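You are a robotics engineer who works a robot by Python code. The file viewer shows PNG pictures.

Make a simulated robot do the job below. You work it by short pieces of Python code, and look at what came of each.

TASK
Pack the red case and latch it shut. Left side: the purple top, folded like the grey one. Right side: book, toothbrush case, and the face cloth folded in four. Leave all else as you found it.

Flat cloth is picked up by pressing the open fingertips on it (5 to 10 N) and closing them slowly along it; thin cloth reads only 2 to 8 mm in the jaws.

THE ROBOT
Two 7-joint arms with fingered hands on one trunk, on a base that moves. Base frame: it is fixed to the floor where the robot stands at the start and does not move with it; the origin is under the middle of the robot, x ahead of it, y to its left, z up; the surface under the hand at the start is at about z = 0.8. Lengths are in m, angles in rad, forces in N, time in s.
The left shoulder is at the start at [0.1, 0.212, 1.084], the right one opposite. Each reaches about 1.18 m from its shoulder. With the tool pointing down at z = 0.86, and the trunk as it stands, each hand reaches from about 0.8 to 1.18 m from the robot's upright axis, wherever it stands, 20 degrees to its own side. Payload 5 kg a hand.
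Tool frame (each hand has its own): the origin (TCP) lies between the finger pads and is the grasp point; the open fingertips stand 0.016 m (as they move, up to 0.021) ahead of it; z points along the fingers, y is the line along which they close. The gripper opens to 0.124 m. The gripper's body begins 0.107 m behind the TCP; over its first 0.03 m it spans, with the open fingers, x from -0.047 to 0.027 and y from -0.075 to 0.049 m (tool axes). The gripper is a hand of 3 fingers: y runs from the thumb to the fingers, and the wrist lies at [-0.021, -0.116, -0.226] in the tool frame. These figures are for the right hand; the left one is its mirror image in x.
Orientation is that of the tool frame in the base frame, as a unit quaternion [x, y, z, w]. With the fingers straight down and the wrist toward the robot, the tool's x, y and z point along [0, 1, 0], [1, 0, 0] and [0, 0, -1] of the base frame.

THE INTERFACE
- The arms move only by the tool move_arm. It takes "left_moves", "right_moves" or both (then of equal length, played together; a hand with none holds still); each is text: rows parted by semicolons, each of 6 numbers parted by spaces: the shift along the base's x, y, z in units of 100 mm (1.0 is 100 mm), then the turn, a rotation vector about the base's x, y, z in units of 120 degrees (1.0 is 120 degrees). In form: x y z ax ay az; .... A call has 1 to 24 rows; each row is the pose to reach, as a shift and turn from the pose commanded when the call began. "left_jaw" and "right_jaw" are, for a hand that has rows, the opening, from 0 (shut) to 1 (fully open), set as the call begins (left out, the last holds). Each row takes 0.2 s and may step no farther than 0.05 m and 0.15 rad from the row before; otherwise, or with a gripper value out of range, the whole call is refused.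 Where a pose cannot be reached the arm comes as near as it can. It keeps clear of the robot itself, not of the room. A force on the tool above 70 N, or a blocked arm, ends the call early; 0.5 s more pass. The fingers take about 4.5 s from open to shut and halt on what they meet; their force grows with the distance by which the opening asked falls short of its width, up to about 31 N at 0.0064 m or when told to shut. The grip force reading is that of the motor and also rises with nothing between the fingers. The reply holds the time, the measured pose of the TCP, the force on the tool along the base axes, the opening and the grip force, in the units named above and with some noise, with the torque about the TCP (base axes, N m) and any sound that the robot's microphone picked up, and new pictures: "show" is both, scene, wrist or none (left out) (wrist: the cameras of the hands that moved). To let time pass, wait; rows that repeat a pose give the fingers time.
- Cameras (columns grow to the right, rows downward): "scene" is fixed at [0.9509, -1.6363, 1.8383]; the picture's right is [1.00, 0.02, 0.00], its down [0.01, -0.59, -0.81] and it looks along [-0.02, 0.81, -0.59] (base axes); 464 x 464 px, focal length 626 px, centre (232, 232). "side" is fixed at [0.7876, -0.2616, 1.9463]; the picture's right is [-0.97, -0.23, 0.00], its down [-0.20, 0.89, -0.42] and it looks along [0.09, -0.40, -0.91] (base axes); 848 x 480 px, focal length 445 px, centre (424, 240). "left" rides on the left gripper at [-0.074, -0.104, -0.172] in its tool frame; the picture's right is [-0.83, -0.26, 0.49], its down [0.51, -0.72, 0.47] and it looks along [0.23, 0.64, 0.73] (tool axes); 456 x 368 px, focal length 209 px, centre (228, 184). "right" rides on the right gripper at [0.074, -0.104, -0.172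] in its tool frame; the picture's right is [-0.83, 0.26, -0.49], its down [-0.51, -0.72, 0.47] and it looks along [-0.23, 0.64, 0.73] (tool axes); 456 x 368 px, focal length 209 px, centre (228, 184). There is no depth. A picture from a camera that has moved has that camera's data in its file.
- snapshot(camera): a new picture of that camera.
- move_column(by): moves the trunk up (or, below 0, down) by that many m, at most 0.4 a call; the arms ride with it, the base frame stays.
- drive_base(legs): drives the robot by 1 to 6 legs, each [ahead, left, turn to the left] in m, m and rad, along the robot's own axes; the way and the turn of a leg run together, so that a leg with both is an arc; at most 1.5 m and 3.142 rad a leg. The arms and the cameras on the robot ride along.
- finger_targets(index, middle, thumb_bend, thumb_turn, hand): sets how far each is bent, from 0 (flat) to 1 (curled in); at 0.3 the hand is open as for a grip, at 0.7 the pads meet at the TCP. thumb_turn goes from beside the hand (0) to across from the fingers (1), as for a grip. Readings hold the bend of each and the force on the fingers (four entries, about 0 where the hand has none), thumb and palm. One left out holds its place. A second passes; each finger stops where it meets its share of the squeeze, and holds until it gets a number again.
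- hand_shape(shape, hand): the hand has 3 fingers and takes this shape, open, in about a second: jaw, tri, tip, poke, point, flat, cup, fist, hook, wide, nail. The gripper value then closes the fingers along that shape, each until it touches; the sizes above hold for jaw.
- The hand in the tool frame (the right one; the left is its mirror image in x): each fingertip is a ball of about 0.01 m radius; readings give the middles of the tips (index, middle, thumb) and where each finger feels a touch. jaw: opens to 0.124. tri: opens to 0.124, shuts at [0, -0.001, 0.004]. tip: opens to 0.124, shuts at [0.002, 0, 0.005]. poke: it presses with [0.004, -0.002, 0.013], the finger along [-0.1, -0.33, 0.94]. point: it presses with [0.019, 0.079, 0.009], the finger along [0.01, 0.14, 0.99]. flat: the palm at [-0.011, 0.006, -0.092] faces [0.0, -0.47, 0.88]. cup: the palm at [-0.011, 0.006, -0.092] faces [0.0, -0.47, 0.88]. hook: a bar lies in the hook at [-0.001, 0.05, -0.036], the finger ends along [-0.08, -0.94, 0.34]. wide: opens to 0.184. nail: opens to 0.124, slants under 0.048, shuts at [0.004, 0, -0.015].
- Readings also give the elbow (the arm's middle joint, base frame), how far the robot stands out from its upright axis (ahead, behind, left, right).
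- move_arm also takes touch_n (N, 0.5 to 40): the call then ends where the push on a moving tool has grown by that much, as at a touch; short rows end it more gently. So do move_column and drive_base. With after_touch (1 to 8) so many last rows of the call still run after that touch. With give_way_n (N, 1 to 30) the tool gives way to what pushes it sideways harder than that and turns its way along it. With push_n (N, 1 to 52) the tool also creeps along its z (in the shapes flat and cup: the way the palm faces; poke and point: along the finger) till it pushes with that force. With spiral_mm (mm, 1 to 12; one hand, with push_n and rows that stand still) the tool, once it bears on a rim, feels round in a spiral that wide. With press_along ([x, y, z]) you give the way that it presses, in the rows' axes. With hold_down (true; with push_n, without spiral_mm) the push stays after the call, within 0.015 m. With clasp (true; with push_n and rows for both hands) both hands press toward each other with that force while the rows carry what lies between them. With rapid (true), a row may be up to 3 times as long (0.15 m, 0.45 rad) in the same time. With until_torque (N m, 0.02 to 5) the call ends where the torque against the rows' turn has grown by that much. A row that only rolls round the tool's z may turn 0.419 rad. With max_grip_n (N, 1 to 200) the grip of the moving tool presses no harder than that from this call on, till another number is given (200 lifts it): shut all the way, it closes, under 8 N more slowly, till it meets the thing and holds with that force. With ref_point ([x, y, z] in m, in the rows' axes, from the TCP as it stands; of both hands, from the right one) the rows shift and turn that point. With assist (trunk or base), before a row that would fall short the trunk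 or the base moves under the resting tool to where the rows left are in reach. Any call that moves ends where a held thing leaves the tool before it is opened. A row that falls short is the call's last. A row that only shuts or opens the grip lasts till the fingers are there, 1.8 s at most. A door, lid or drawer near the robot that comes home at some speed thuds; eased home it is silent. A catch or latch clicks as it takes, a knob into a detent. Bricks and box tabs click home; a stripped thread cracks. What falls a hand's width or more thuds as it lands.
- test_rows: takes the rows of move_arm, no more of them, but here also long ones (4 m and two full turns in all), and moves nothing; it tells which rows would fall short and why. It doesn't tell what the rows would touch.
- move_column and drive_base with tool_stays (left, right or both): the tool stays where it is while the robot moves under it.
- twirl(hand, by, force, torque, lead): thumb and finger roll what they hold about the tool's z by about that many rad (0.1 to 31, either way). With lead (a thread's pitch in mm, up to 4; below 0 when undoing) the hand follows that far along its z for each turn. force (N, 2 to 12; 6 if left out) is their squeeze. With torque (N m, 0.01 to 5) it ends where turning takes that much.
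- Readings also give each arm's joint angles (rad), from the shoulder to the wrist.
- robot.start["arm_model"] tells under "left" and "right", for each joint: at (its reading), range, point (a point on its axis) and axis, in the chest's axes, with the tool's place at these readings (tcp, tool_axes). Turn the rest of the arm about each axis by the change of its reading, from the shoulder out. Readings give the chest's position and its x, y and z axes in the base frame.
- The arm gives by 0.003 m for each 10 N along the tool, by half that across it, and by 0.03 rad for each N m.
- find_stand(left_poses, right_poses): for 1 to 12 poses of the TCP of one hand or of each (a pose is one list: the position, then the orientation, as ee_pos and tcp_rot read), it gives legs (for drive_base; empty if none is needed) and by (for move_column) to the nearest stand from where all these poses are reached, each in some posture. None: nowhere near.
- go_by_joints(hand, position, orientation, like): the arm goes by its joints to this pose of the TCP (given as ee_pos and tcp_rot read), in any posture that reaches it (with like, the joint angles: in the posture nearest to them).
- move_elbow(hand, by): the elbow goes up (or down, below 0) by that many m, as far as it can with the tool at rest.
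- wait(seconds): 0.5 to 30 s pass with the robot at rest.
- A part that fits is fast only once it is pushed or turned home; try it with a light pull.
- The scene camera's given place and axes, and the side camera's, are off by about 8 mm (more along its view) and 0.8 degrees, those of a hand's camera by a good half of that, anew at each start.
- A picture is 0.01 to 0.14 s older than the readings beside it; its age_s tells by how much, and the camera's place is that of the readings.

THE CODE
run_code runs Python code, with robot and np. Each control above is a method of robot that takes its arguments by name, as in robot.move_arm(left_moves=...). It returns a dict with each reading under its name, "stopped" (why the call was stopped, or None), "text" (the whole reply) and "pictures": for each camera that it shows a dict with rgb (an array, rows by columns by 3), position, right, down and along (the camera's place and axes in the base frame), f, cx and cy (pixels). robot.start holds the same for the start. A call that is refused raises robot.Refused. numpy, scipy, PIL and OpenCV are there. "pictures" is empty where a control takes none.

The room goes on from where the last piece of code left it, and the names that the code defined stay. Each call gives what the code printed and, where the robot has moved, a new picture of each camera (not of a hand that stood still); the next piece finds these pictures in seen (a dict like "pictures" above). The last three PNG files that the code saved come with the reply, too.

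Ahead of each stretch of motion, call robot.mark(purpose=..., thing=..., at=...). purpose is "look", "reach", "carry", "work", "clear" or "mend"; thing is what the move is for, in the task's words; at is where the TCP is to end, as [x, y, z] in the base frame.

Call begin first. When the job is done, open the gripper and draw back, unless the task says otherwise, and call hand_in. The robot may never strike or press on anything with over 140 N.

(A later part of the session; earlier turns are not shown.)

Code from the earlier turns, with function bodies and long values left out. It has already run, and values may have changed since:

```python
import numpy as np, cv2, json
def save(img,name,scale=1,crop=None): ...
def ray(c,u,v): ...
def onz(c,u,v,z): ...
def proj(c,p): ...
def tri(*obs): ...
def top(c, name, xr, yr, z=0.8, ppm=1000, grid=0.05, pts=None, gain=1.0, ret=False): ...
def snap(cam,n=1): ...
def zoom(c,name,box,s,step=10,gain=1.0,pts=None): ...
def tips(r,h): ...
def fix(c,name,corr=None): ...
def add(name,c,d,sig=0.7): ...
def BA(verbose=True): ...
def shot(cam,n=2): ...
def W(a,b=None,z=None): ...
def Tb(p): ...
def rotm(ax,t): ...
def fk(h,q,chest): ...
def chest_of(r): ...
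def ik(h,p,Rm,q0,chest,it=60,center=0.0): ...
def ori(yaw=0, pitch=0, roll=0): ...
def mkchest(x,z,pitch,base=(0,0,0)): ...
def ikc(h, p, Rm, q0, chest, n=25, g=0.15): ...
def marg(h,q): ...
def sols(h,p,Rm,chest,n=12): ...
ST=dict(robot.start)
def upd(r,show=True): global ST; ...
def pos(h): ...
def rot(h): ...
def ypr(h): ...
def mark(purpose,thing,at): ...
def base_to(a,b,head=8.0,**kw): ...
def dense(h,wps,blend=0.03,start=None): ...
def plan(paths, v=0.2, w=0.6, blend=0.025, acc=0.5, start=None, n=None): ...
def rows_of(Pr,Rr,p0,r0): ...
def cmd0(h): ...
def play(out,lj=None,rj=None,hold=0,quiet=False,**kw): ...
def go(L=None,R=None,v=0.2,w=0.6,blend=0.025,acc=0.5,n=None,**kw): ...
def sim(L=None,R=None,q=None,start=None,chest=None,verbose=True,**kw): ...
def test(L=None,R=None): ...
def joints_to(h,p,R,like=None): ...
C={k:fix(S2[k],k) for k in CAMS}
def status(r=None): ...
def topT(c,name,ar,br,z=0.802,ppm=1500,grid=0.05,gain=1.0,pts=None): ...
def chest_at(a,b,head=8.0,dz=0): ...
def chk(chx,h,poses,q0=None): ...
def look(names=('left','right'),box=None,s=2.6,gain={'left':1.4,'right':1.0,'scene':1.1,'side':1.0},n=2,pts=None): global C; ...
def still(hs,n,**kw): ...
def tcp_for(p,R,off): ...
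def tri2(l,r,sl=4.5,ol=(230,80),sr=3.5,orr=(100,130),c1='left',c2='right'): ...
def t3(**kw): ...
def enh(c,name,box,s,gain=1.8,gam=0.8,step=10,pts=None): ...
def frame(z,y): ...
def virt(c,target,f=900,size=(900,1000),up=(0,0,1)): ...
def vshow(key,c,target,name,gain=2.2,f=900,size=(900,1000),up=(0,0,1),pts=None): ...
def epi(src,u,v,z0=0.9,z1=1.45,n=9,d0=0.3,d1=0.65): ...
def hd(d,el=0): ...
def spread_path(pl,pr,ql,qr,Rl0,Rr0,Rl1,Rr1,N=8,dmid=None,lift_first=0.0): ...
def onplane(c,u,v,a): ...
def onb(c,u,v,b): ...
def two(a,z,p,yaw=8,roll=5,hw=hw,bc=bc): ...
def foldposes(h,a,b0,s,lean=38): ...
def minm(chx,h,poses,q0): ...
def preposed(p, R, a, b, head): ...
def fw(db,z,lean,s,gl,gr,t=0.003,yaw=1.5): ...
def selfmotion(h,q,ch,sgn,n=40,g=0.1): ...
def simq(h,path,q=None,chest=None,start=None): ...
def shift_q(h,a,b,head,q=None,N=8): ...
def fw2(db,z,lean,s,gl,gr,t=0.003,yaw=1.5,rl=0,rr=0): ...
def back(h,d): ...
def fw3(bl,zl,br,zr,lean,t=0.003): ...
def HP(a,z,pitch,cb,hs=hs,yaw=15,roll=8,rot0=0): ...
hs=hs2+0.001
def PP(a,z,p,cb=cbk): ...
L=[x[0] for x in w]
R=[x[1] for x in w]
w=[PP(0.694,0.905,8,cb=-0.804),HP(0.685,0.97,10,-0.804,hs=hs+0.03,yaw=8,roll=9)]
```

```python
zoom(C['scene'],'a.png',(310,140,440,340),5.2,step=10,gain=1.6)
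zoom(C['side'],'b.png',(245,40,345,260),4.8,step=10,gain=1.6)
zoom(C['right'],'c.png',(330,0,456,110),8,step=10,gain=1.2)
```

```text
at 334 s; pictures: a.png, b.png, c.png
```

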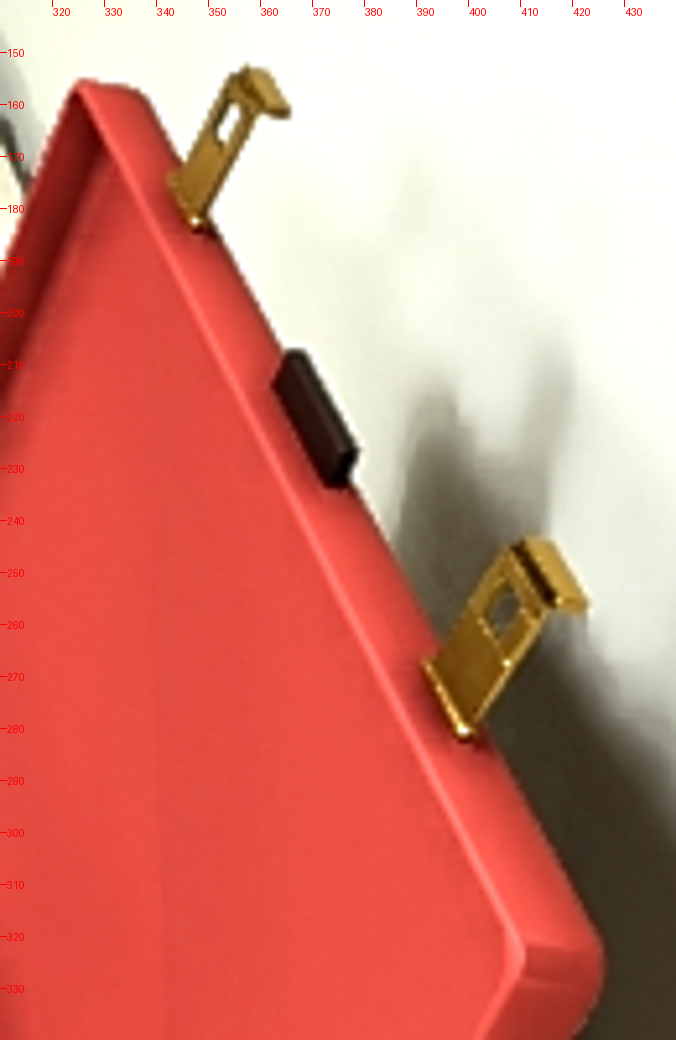

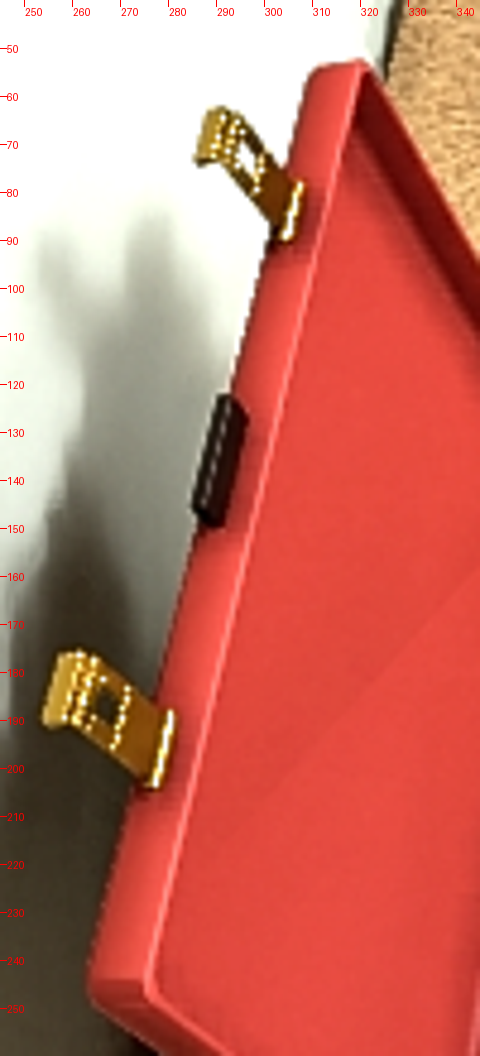

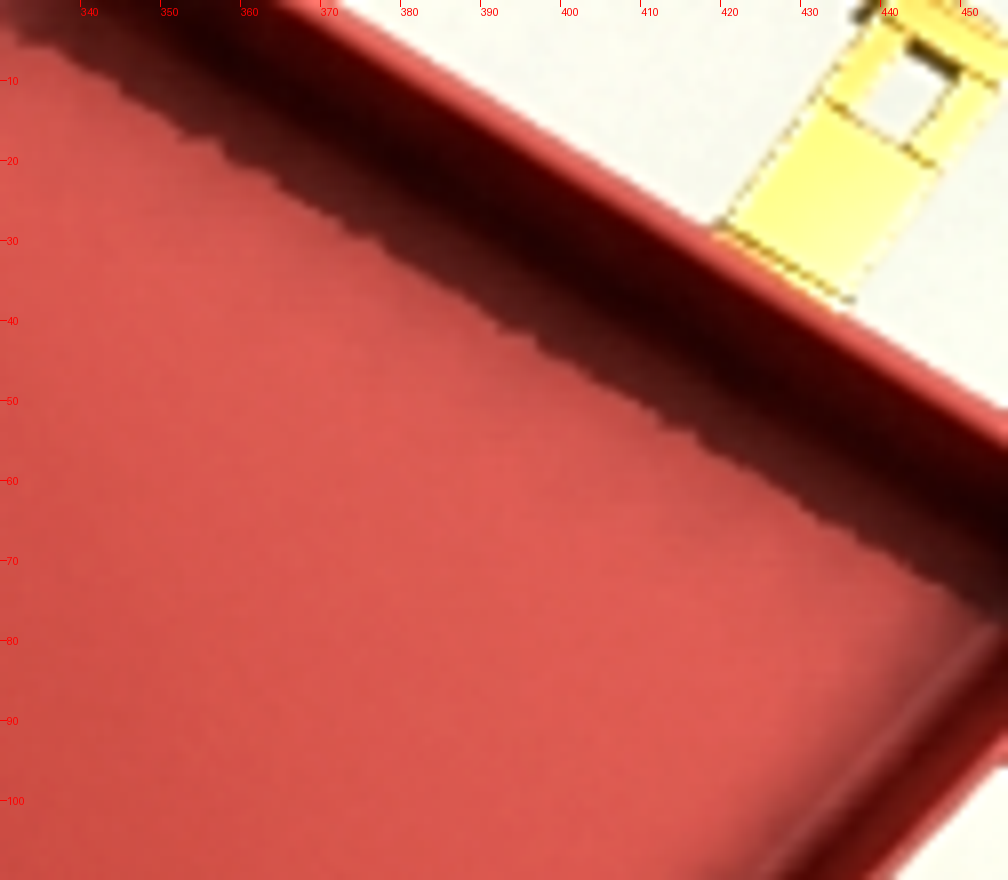

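```python
pts=dict(lidL_rim=t3(scene=(325,156),side=(276,245)),lidR_rim=t3(scene=(411,323),side=(320.5,53)),
 lidR_out=t3(scene=(426,325),side=(309.5,55)),lidL_out=t3(scene=(337,158),side=(263.5,245)),
 tab_baseR=t3(scene=(373,233.5),side=(296.5,126.5)),tab_baseL=t3(scene=(362.5,214),side=(291.5,149.5)),
 tab_topR=t3(scene=(376,227),side=(293,122.5)),tab_topL=t3(scene=(365,207.5),side=(287.5,146)),
 haspR_hR=t3(scene=(399.5,280.5),side=(307.5,78)),haspR_hL=t3(scene=(392,267),side=(304.5,89.5)),
 haspL_hR=t3(scene=(347.5,182.5),side=(280.5,188)),haspL_hL=t3(scene=(343,174),side=(277,203.5)),
 catchL=t3(left=(326,286),right=(75,262)))
for k,v in pts.items(): print(k,v)
zoom(C['side'],'a.png',(340,130,510,330),5,step=10,gain=1.3)
zoom(C['scene'],'b.png',(100,270,340,464),4.5,step=10,gain=1.3)
```

```text
lidL_rim (array([ 1.0404, -0.6677,  1.2048]), array([0.0004, 0.0004]))
lidR_rim (array([ 1.0463, -1.1462,  1.2047]), array([0.0017, 0.0017]))
lidR_out (array([ 1.0717, -1.1449,  1.1974]), array([0.0003, 0.0003]))
lidL_out (array([ 1.0657, -0.6681,  1.1989]), array([0.0004, 0.0004]))
tab_baseR (array([ 1.0571, -0.9356,  1.206 ]), array([0.0006, 0.0006]))
tab_baseL (array([ 1.0557, -0.8779,  1.206 ]), array([0.0008, 0.0008]))
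tab_topR (array([ 1.0607, -0.9351,  1.2189]), array([0.0004, 0.0004]))
tab_topL (array([ 1.0594, -0.8765,  1.2188]), array([0.0002, 0.0002]))
haspR_hR (array([ 1.0577, -1.0632,  1.2115]), array([0.001, 0.001]))
haspR_hL (array([ 1.0575, -1.0305,  1.2112]), array([0.0005, 0.0005]))
haspL_hR (array([ 1.0547, -0.7831,  1.2125]), array([0., 0.]))
haspL_hL (array([ 1.0549, -0.7499,  1.2109]), array([0.0003, 0.0003]))
catchL (array([ 0.6266, -0.7674,  0.8571]), array([0.0008, 0.0008]))
at 334 s; pictures: a.png, b.png
```

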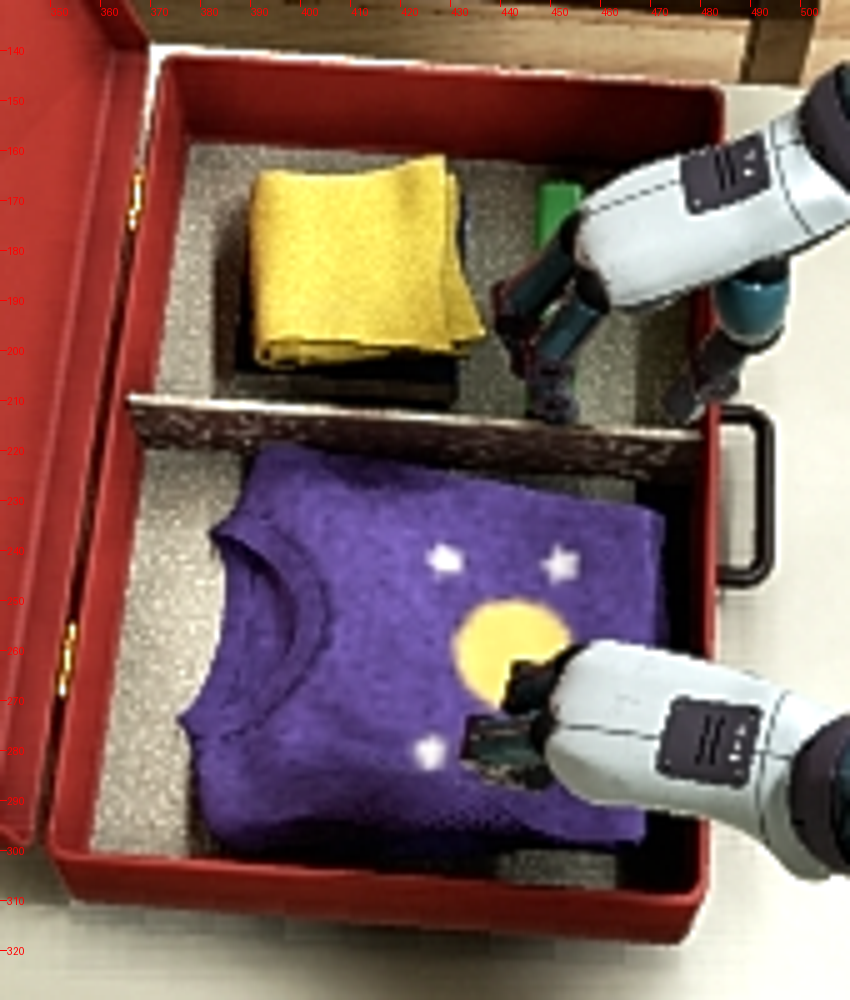

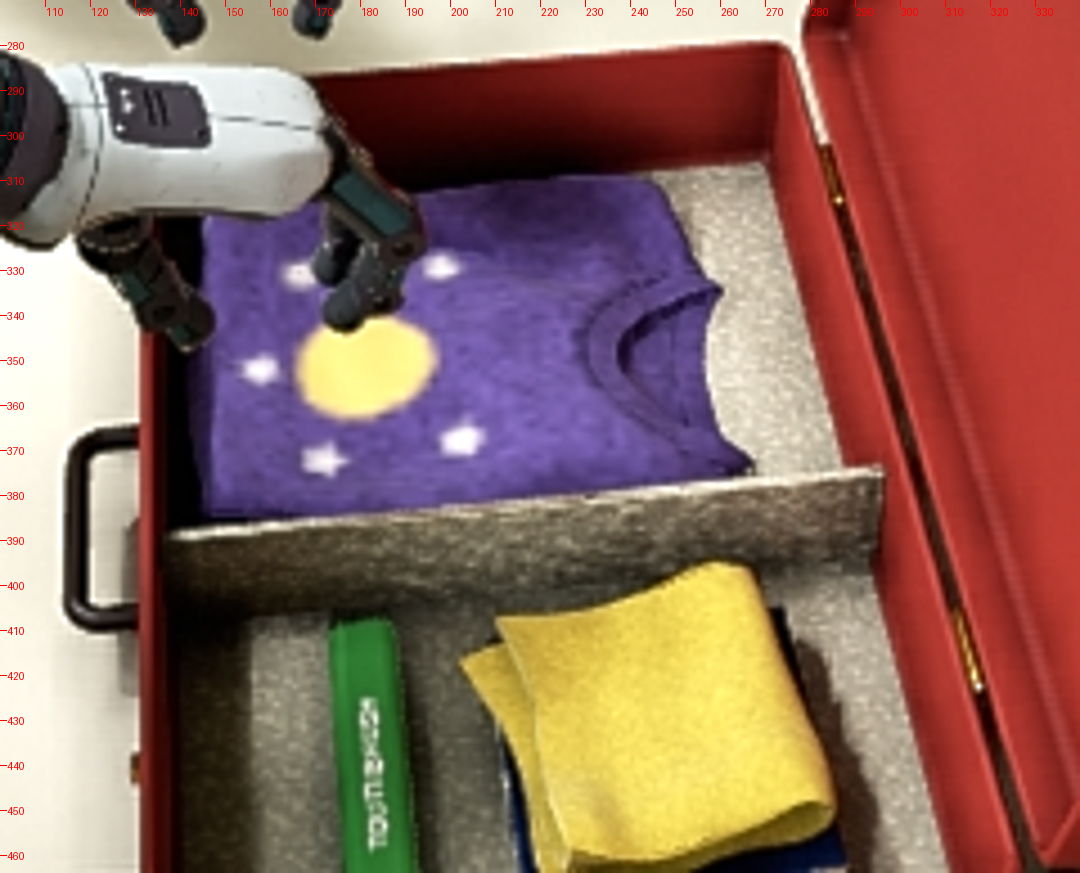

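```python
HG=np.array([0.9595,-0.907,0.887])
def lidp(th,u,n):
    t=np.radians(th);return HG+u*np.array([-np.cos(t),0,np.sin(t)])+n*np.array([np.sin(t),0,np.cos(t)])
def cage(th,p,u,n=0.014):
    Rr=ori(0.7,p,0);return (tcp_for(lidp(th,u,n),Rr,[0,0,0.004]),Rr)
print(lidp(104.8,0.3286,0))
appR=[(np.array([0.80,-0.905,1.16]),ori(3,12,3)),(np.array([0.97,-0.907,1.285]),ori(0.7,12,0)),cage(104.8,9,0.385),cage(104.8,8,0.345)]
appL=[(np.array([0.66,-0.64,1.02]),ori(-20,12,-5)),(np.array([0.64,-0.59,1.03]),ori(-40,15,0)),(np.array([0.635,-0.575,1.03]),ori(-46,15,0)),(np.array([0.63,-0.565,1.03]),ori(-50,15,0))]
sched=[(104.8,8,0.297),(96,8,0.303),(88,9,0.307),(75,15,0.307),(60,23,0.306),(45,32,0.304),(30,41,0.302),(18,49,0.301),(10,53,0.300)]
arc=[cage(*s) for s in sched]
for a_ in appR+arc: print(a_[0].round(3))
sim(appL,appR);sim(R=appR+arc);test(appL,appR);test(R=appR+arc)
```

```text
[ 1.0434 -0.907   1.2047]
[ 0.8   -0.905  1.16 ]
[ 0.97  -0.907  1.285]
[ 1.071 -0.907  1.26 ]
[ 1.061 -0.907  1.221]
[ 1.048 -0.907  1.175]
[ 1.005 -0.907  1.191]
[ 0.962 -0.907  1.198]
[ 0.893 -0.907  1.191]
[ 0.817 -0.907  1.163]
[ 0.752 -0.907  1.115]
[ 0.702 -0.907  1.053]
[ 0.675 -0.907  0.996]
[ 0.663 -0.907  0.955]
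left rows 17 min margin 0.26 max err 0.000 q end [ 1.03  1.28 -0.5   2.12  1.6  -0.88 -0.25] elbow end [ 0.18 -0.18  1.14] elbow zmin 1.05
right rows 17 min margin 0.32 max err 0.000 q end [ 2.08  0.24 -1.16  0.85  0.91 -1.24  0.57] elbow end [ 0.55 -1.13  1.29] elbow zmin 1.17
right rows 31 min margin 0.16 max err 0.000 q end [ 1.19  0.79 -1.35  2.31 -0.68 -1.42  1.49] elbow end [ 0.33 -1.37  0.98] elbow zmin 0.98
every row is in reach
left fingertips at the last pose, as now bent (base frame): [[0.719, -0.498, 1.033], [0.735, -0.48, 1.033], [0.681, -0.451, 1.018]]
right fingertips at the last pose, as now bent (base frame): [[1.205, -0.737, 1.22], [1.209, -0.76, 1.22], [1.146, -0.755, 1.212]]
every row is in reach
right fingertips at the last pose, as now bent (base frame): [[0.803, -0.793, 0.976], [0.807, -0.817, 0.976], [0.767, -0.808, 0.927]]
at 334 s; pictures: scene, side
```

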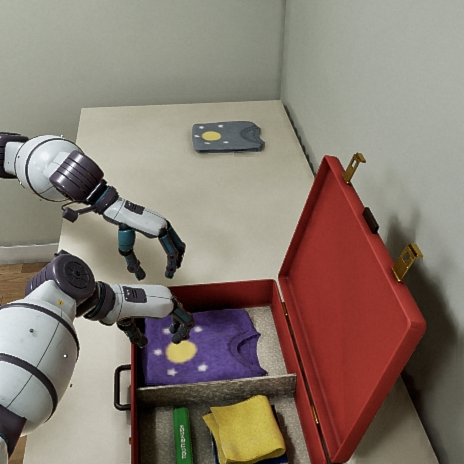

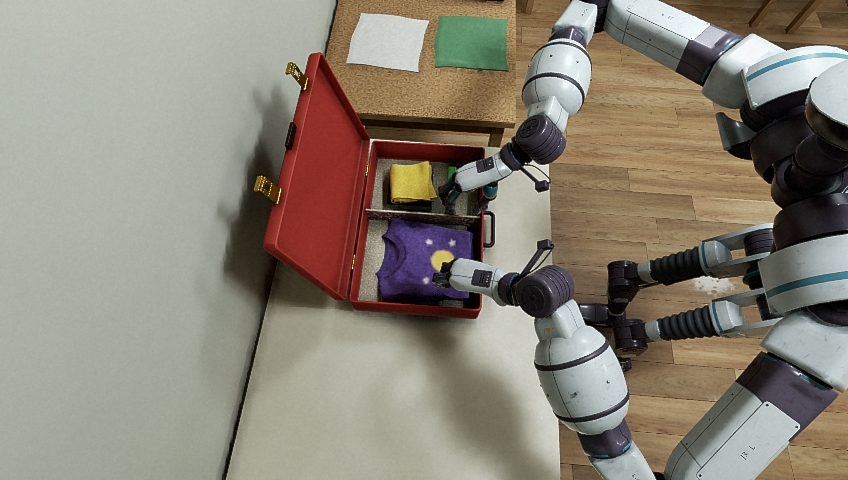

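```python
mark('reach','lid of the red case',appR[-1][0])
r=go(appL,appR,v=0.22,w=0.6,blend=0.012,rj=0.48,lj=0.25)
C['right']=shot('right',3);C['scene']=shot('scene',4);C['side']=shot('side',4)
zoom(C['right'],'a.png',(0,0,456,368),2.4,step=20,gain=1.3)
zoom(C['scene'],'b.png',(300,110,440,290),5.5,step=10,gain=1.8)
zoom(C['side'],'c.png',(240,70,360,200),7,step=10,gain=1.6)
print([Tb(t).round(3) for t in tips(ST,'right')])
```

```text
t 338.0 stopped: None
  L [ 0.6304 -0.5643  1.0301] ypr [-50.   15.1  -0. ] w 0.0302 g 0.1 F [ 0.1 -0.  -0.2] ff [0.0, 0.0, 0.0, 0.0, 0.1, 0.0] q [ 1.18  1.34 -0.69  2.12  1.64 -0.8  -0.26]
  R [ 1.0604 -0.9067  1.2211] ypr [ 0.5  8.2 -0. ] w 0.0583 g 0.0 F [ 0.9 -0.  -0.2] ff [0.1, 0.0, 0.0, 0.1, 0.1, 0.1] q [ 2.18  0.27 -1.42  0.85  1.1  -1.15  0.64]
[array([ 1.099, -0.897,  1.221]), array([ 1.101, -0.922,  1.222]), array([ 1.021, -0.907,  1.211])]
at 338 s; pictures: scene, right, left, side, a.png, b.png, c.png
```

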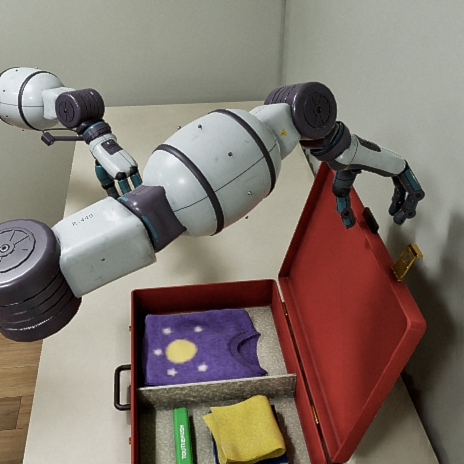

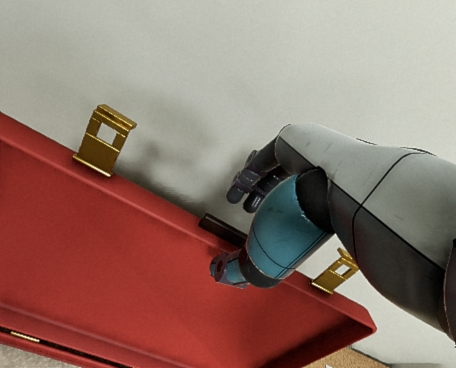

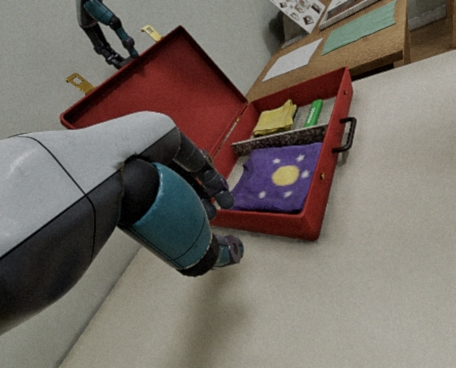

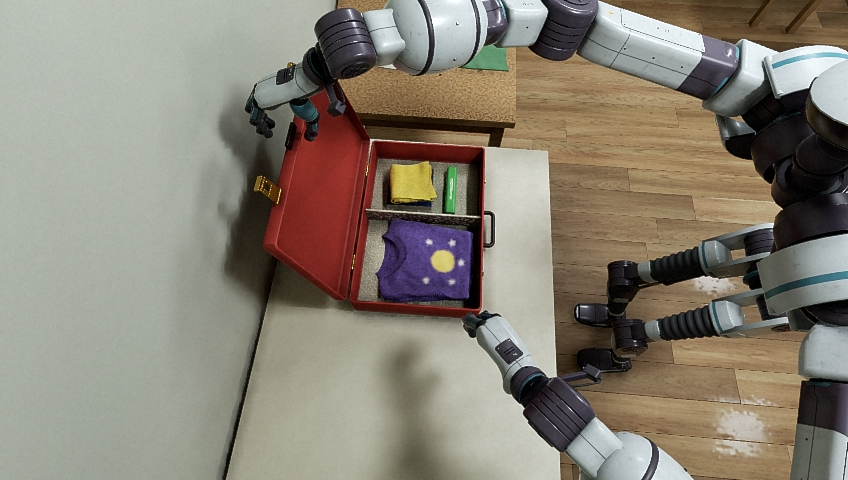

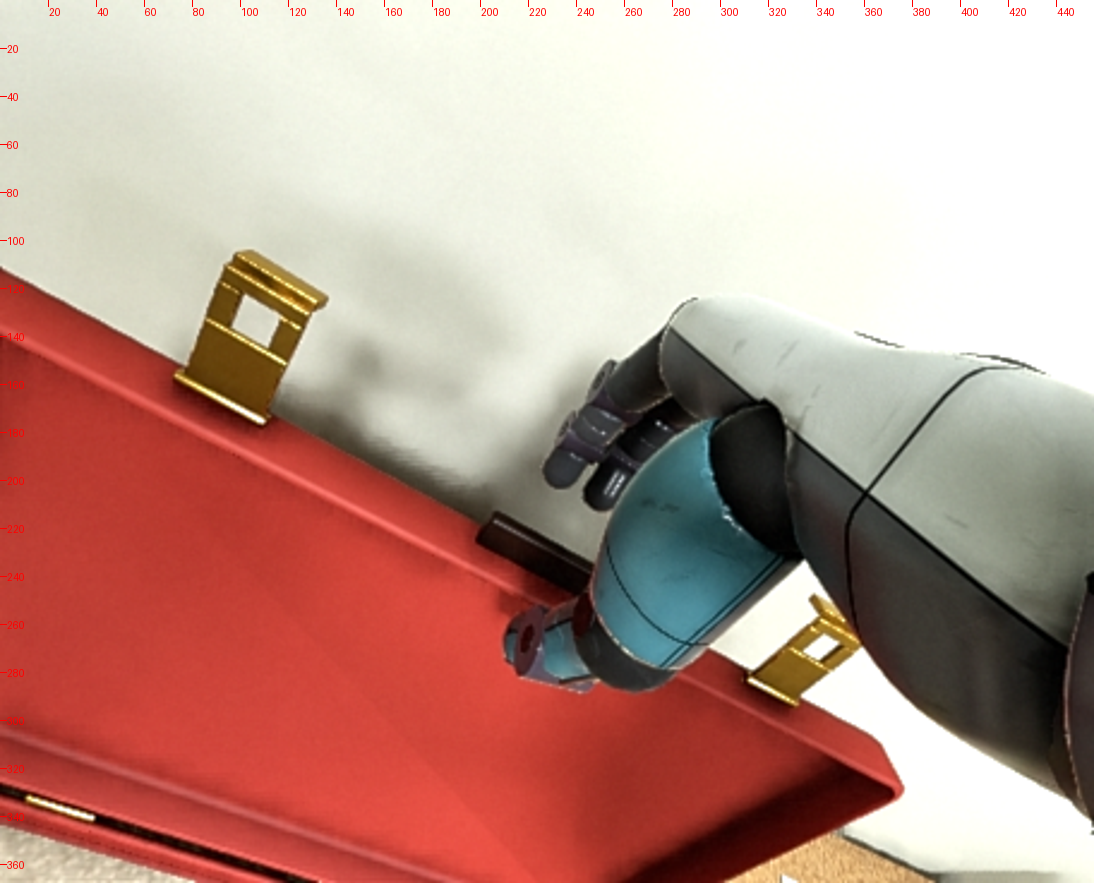

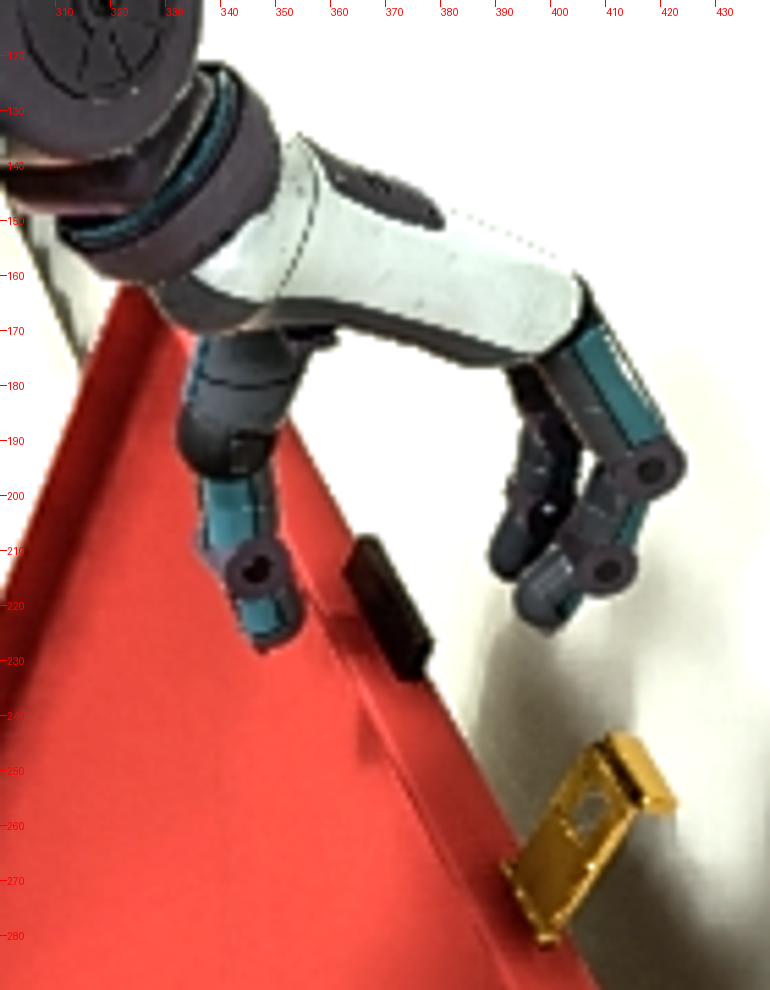

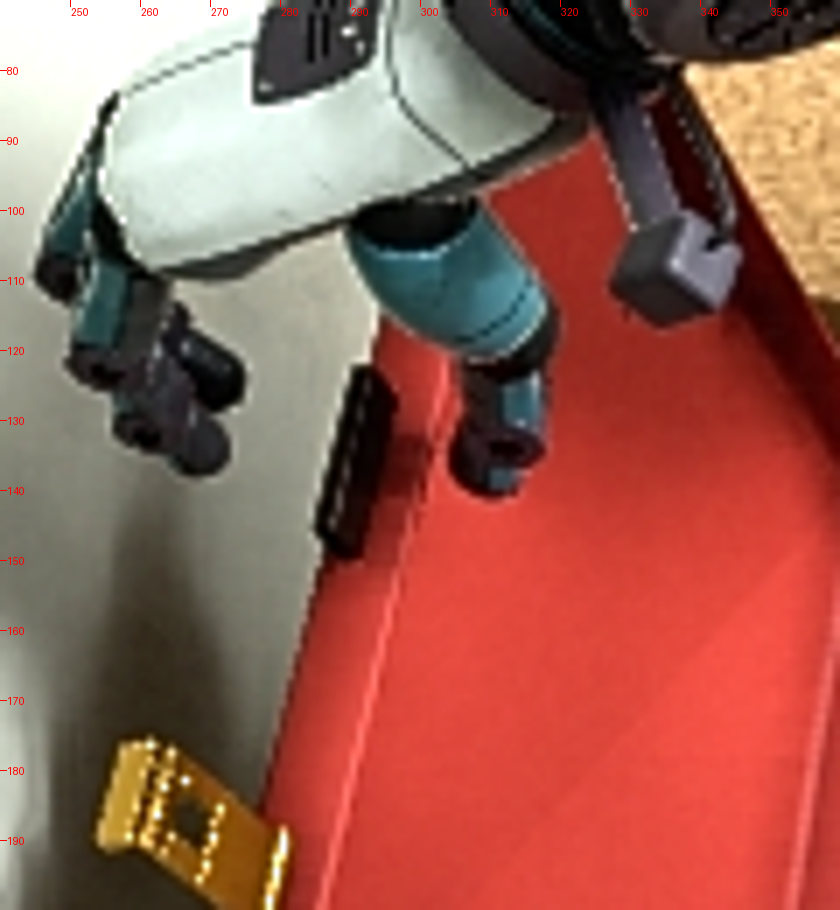

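```python
mark('reach','lid of the red case',cage(104.8,8,0.297)[0])
r=go(R=[cage(104.8,8,0.297)],v=0.1,quiet=True)
sched=[(100,8,0.300),(94,8,0.303),(88,9,0.306),(81,12,0.306),(74,16,0.306),(66,21,0.305),(58,26,0.305),(50,31,0.304)]
arc=[cage(*s) for s in sched]
mark('work','lid of the red case (close it)',arc[-1][0])
r=go(R=arc,v=0.13,w=0.5,blend=0.005,acc=0.25,rj=0.37)
C['right']=shot('right',3);C['scene']=shot('scene',4);C['left']=shot('left',4)
zoom(C['right'],'a.png',(0,0,456,368),2.4,step=20,gain=1.3)
zoom(C['scene'],'b.png',(130,170,330,330),5.2,step=10,gain=1.8)
zoom(C['left'],'c.png',(80,0,380,200),3.5,step=10,gain=2.2)
print([Tb(t).round(3) for t in tips(ST,'right')])
```

```text
t 342.4 stopped: None
  > right_touch: [-, -, [-0.0001, -0.0287, -0.0131]]
  L [ 0.6306 -0.5644  1.0298] ypr [-50.   15.1  -0. ] w 0.0302 g 0.0 F [ 0.2 -0.2 -0.1] ff [0.1, 0.0, 0.1, 0.1, 0.1, 0.0] q [ 1.17  1.34 -0.69  2.12  1.64 -0.8  -0.26]
  R [ 0.7723 -0.9067  1.1315] ypr [ 0.9 30.7 -0.1] w 0.0451 g 0.0 F [ 0.8 -0.3 -0.8] ff [0.1, 0.0, 0.1, 0.0, 0.5, 0.0] q [ 2.03  0.77 -1.53  2.16  0.42 -1.4   1.47]
[array([ 0.802, -0.898,  1.144]), array([ 0.803, -0.92 ,  1.143]), array([ 0.745, -0.908,  1.11 ])]
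at 342 s; pictures: scene, right, side, a.png, b.png, c.png
```

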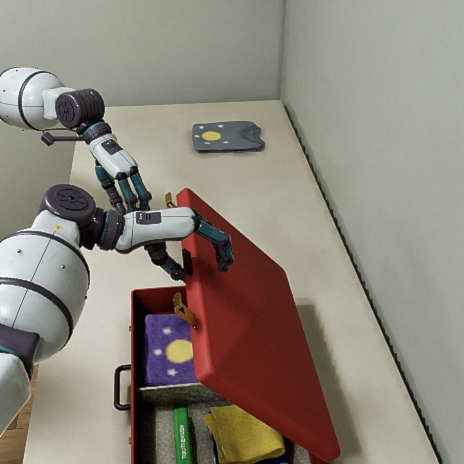

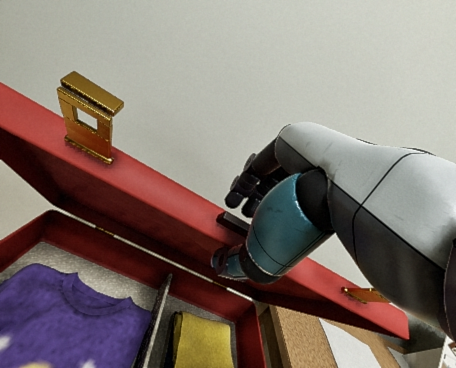

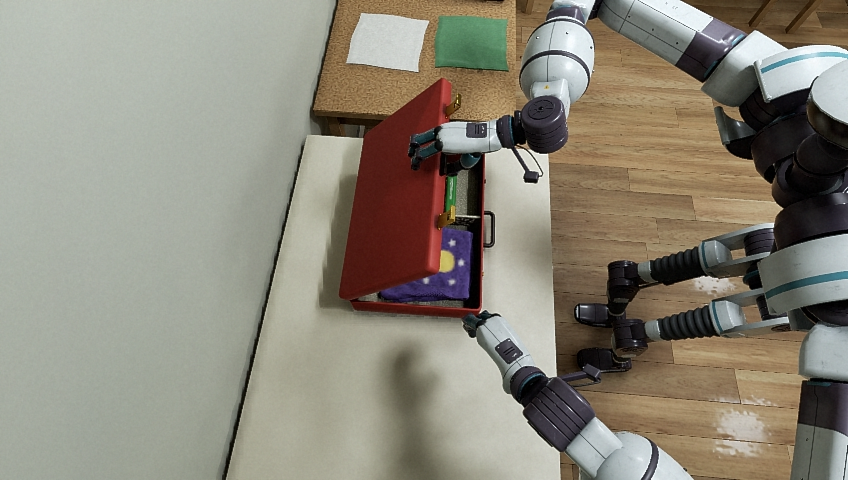

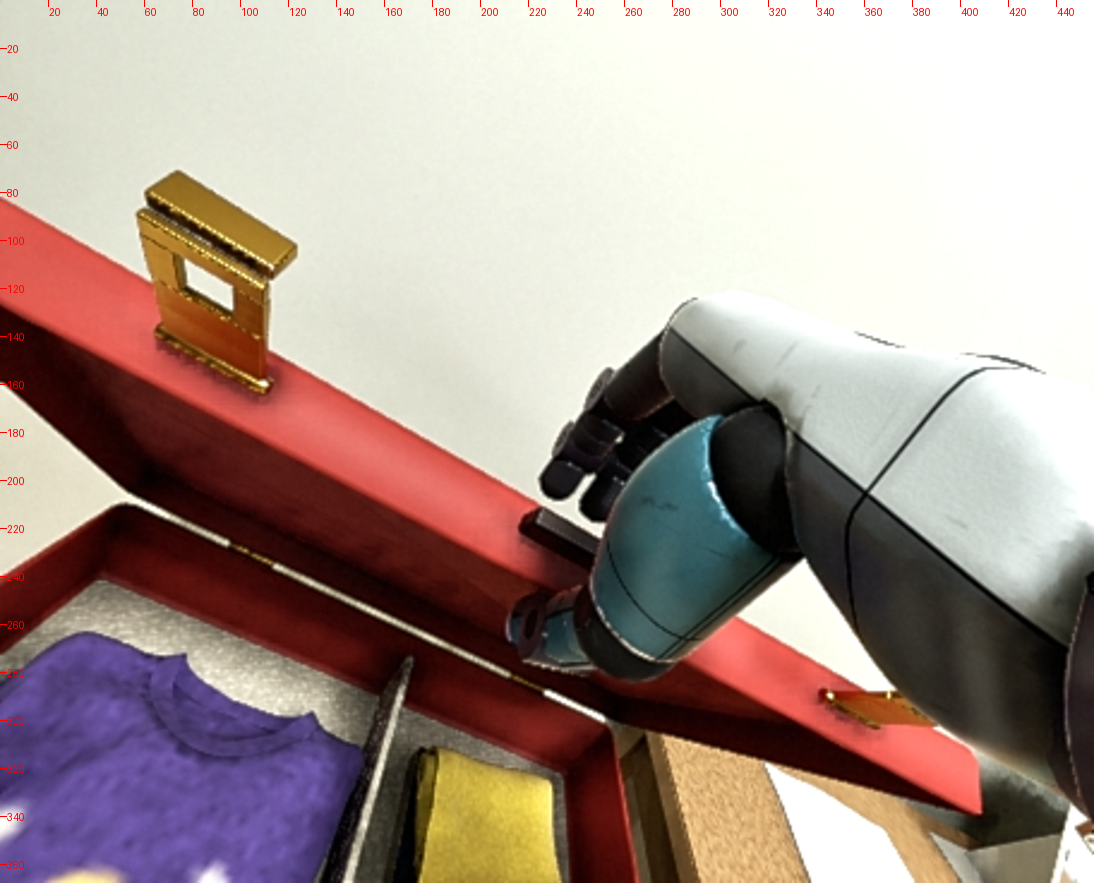

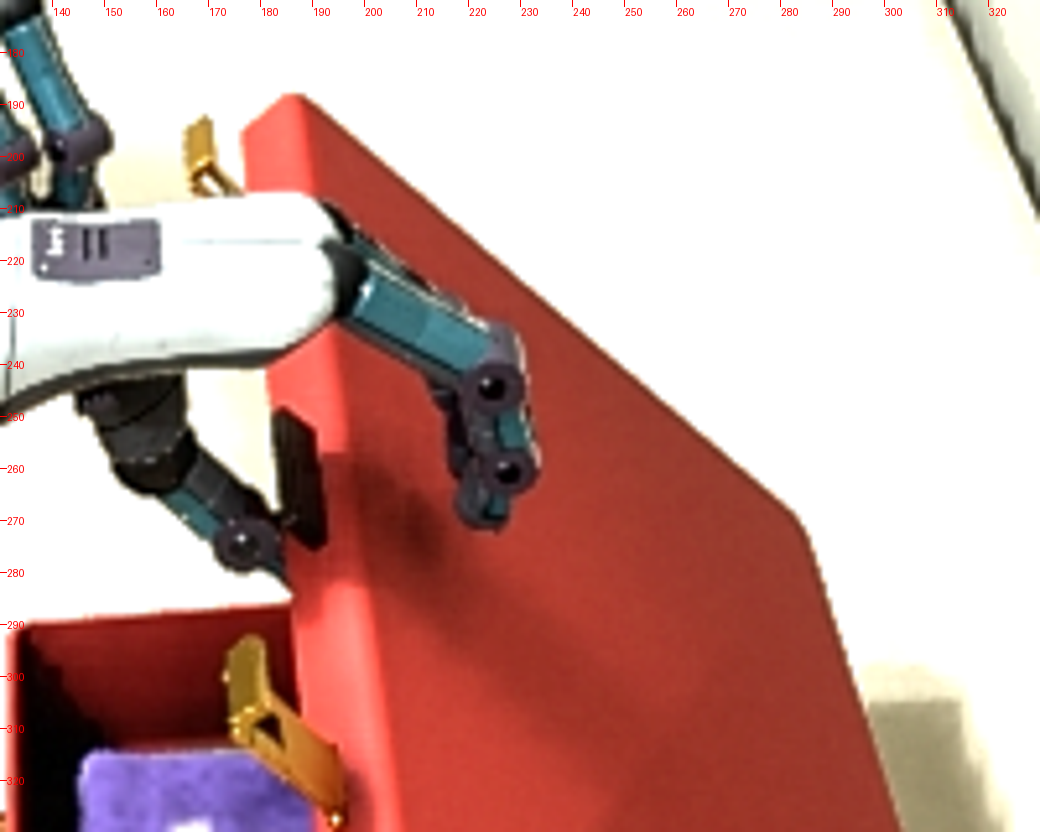

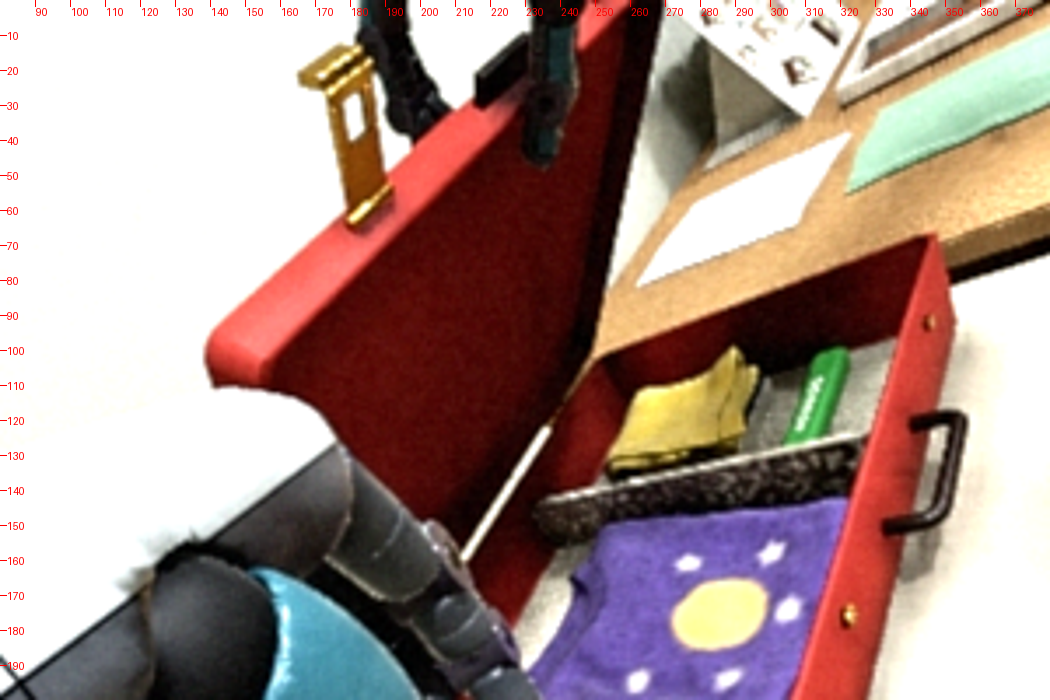

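```python
thoff=rot('right').inv().apply(np.array(tips(ST,'right')[2])-W(pos('right')));print(thoff)
def TH(a,z,p): 
    Rr=ori(0.7,p,0);return (tcp_for((a,-0.907,z),Rr,thoff),Rr)
sched=[(42,36,0.304),(34,41,0.303),(26,47,0.302),(18,53,0.301)]
arc=[cage(*s) for s in sched]+[TH(0.643,0.945,57),TH(0.637,0.903,60)]
for a_ in arc: print(a_[0].round(3),Tb(W(a_[0])+a_[1].apply(thoff)).round(3))
fin=[TH(0.622,0.898,60),TH(0.6145,0.886,60),TH(0.59,0.886,58)]
sim(R=arc+fin)
mark('work','lid of the red case (close it)',arc[-1][0])
r=go(R=arc,v=0.11,w=0.5,blend=0.005,acc=0.15)
C['right']=shot('right',3);C['scene']=shot('scene',4);C['left']=shot('left',4)
zoom(C['right'],'a.png',(0,0,456,368),2.4,step=20,gain=1.3)
zoom(C['scene'],'b.png',(60,290,220,440),6,step=10,gain=1.8)
zoom(C['left'],'c.png',(260,50,420,230),5.5,step=10,gain=2.2)
print([Tb(t).round(3) for t in tips(ST,'right')])
```

```text
[-0.0004 -0.0343  0.0043]
[ 0.741 -0.907  1.104] [ 0.715 -0.908  1.08 ]
[ 0.714 -0.907  1.071] [ 0.69  -0.908  1.045]
[ 0.691 -0.907  1.035] [ 0.671 -0.908  1.007]
[ 0.674 -0.907  0.996] [ 0.657 -0.908  0.966]
[ 0.658 -0.906  0.976] [ 0.643 -0.907  0.945]
[ 0.65  -0.906  0.935] [ 0.637 -0.907  0.903]
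right rows 10 min margin 0.16 max err 0.000 q end [ 1.07  0.8  -1.44  2.32 -0.96 -1.46  1.56] elbow end [ 0.29 -1.37  0.96] elbow zmin 0.96
t 345.7 stopped: None
  > right_touch: [-, -, [0.0002, -0.0285, -0.0085]]
  L [ 0.6306 -0.5645  1.03  ] ypr [-50.   15.1  -0. ] w 0.0302 g 0.0 F [ 0.4  0.  -0.1] ff [0.1, 0.0, 0.1, 0.1, 0.0, 0.0] q [ 1.18  1.34 -0.69  2.12  1.64 -0.81 -0.26]
  R [ 0.6512 -0.9059  0.9346] ypr [ 0.9 59.7 -0.2] w 0.0456 g 0.1 F [ 1.  -0.3 -2.2] ff [0.0, 0.0, 0.0, 0.0, 1.4, 0.1] q [ 1.61  0.75 -1.93  2.26 -0.77 -1.68  1.82]
[array([ 0.671, -0.898,  0.961]), array([ 0.673, -0.92 ,  0.96 ]), array([ 0.638, -0.907,  0.903])]
at 346 s; pictures: scene, right, side, a.png, b.png, c.png
```

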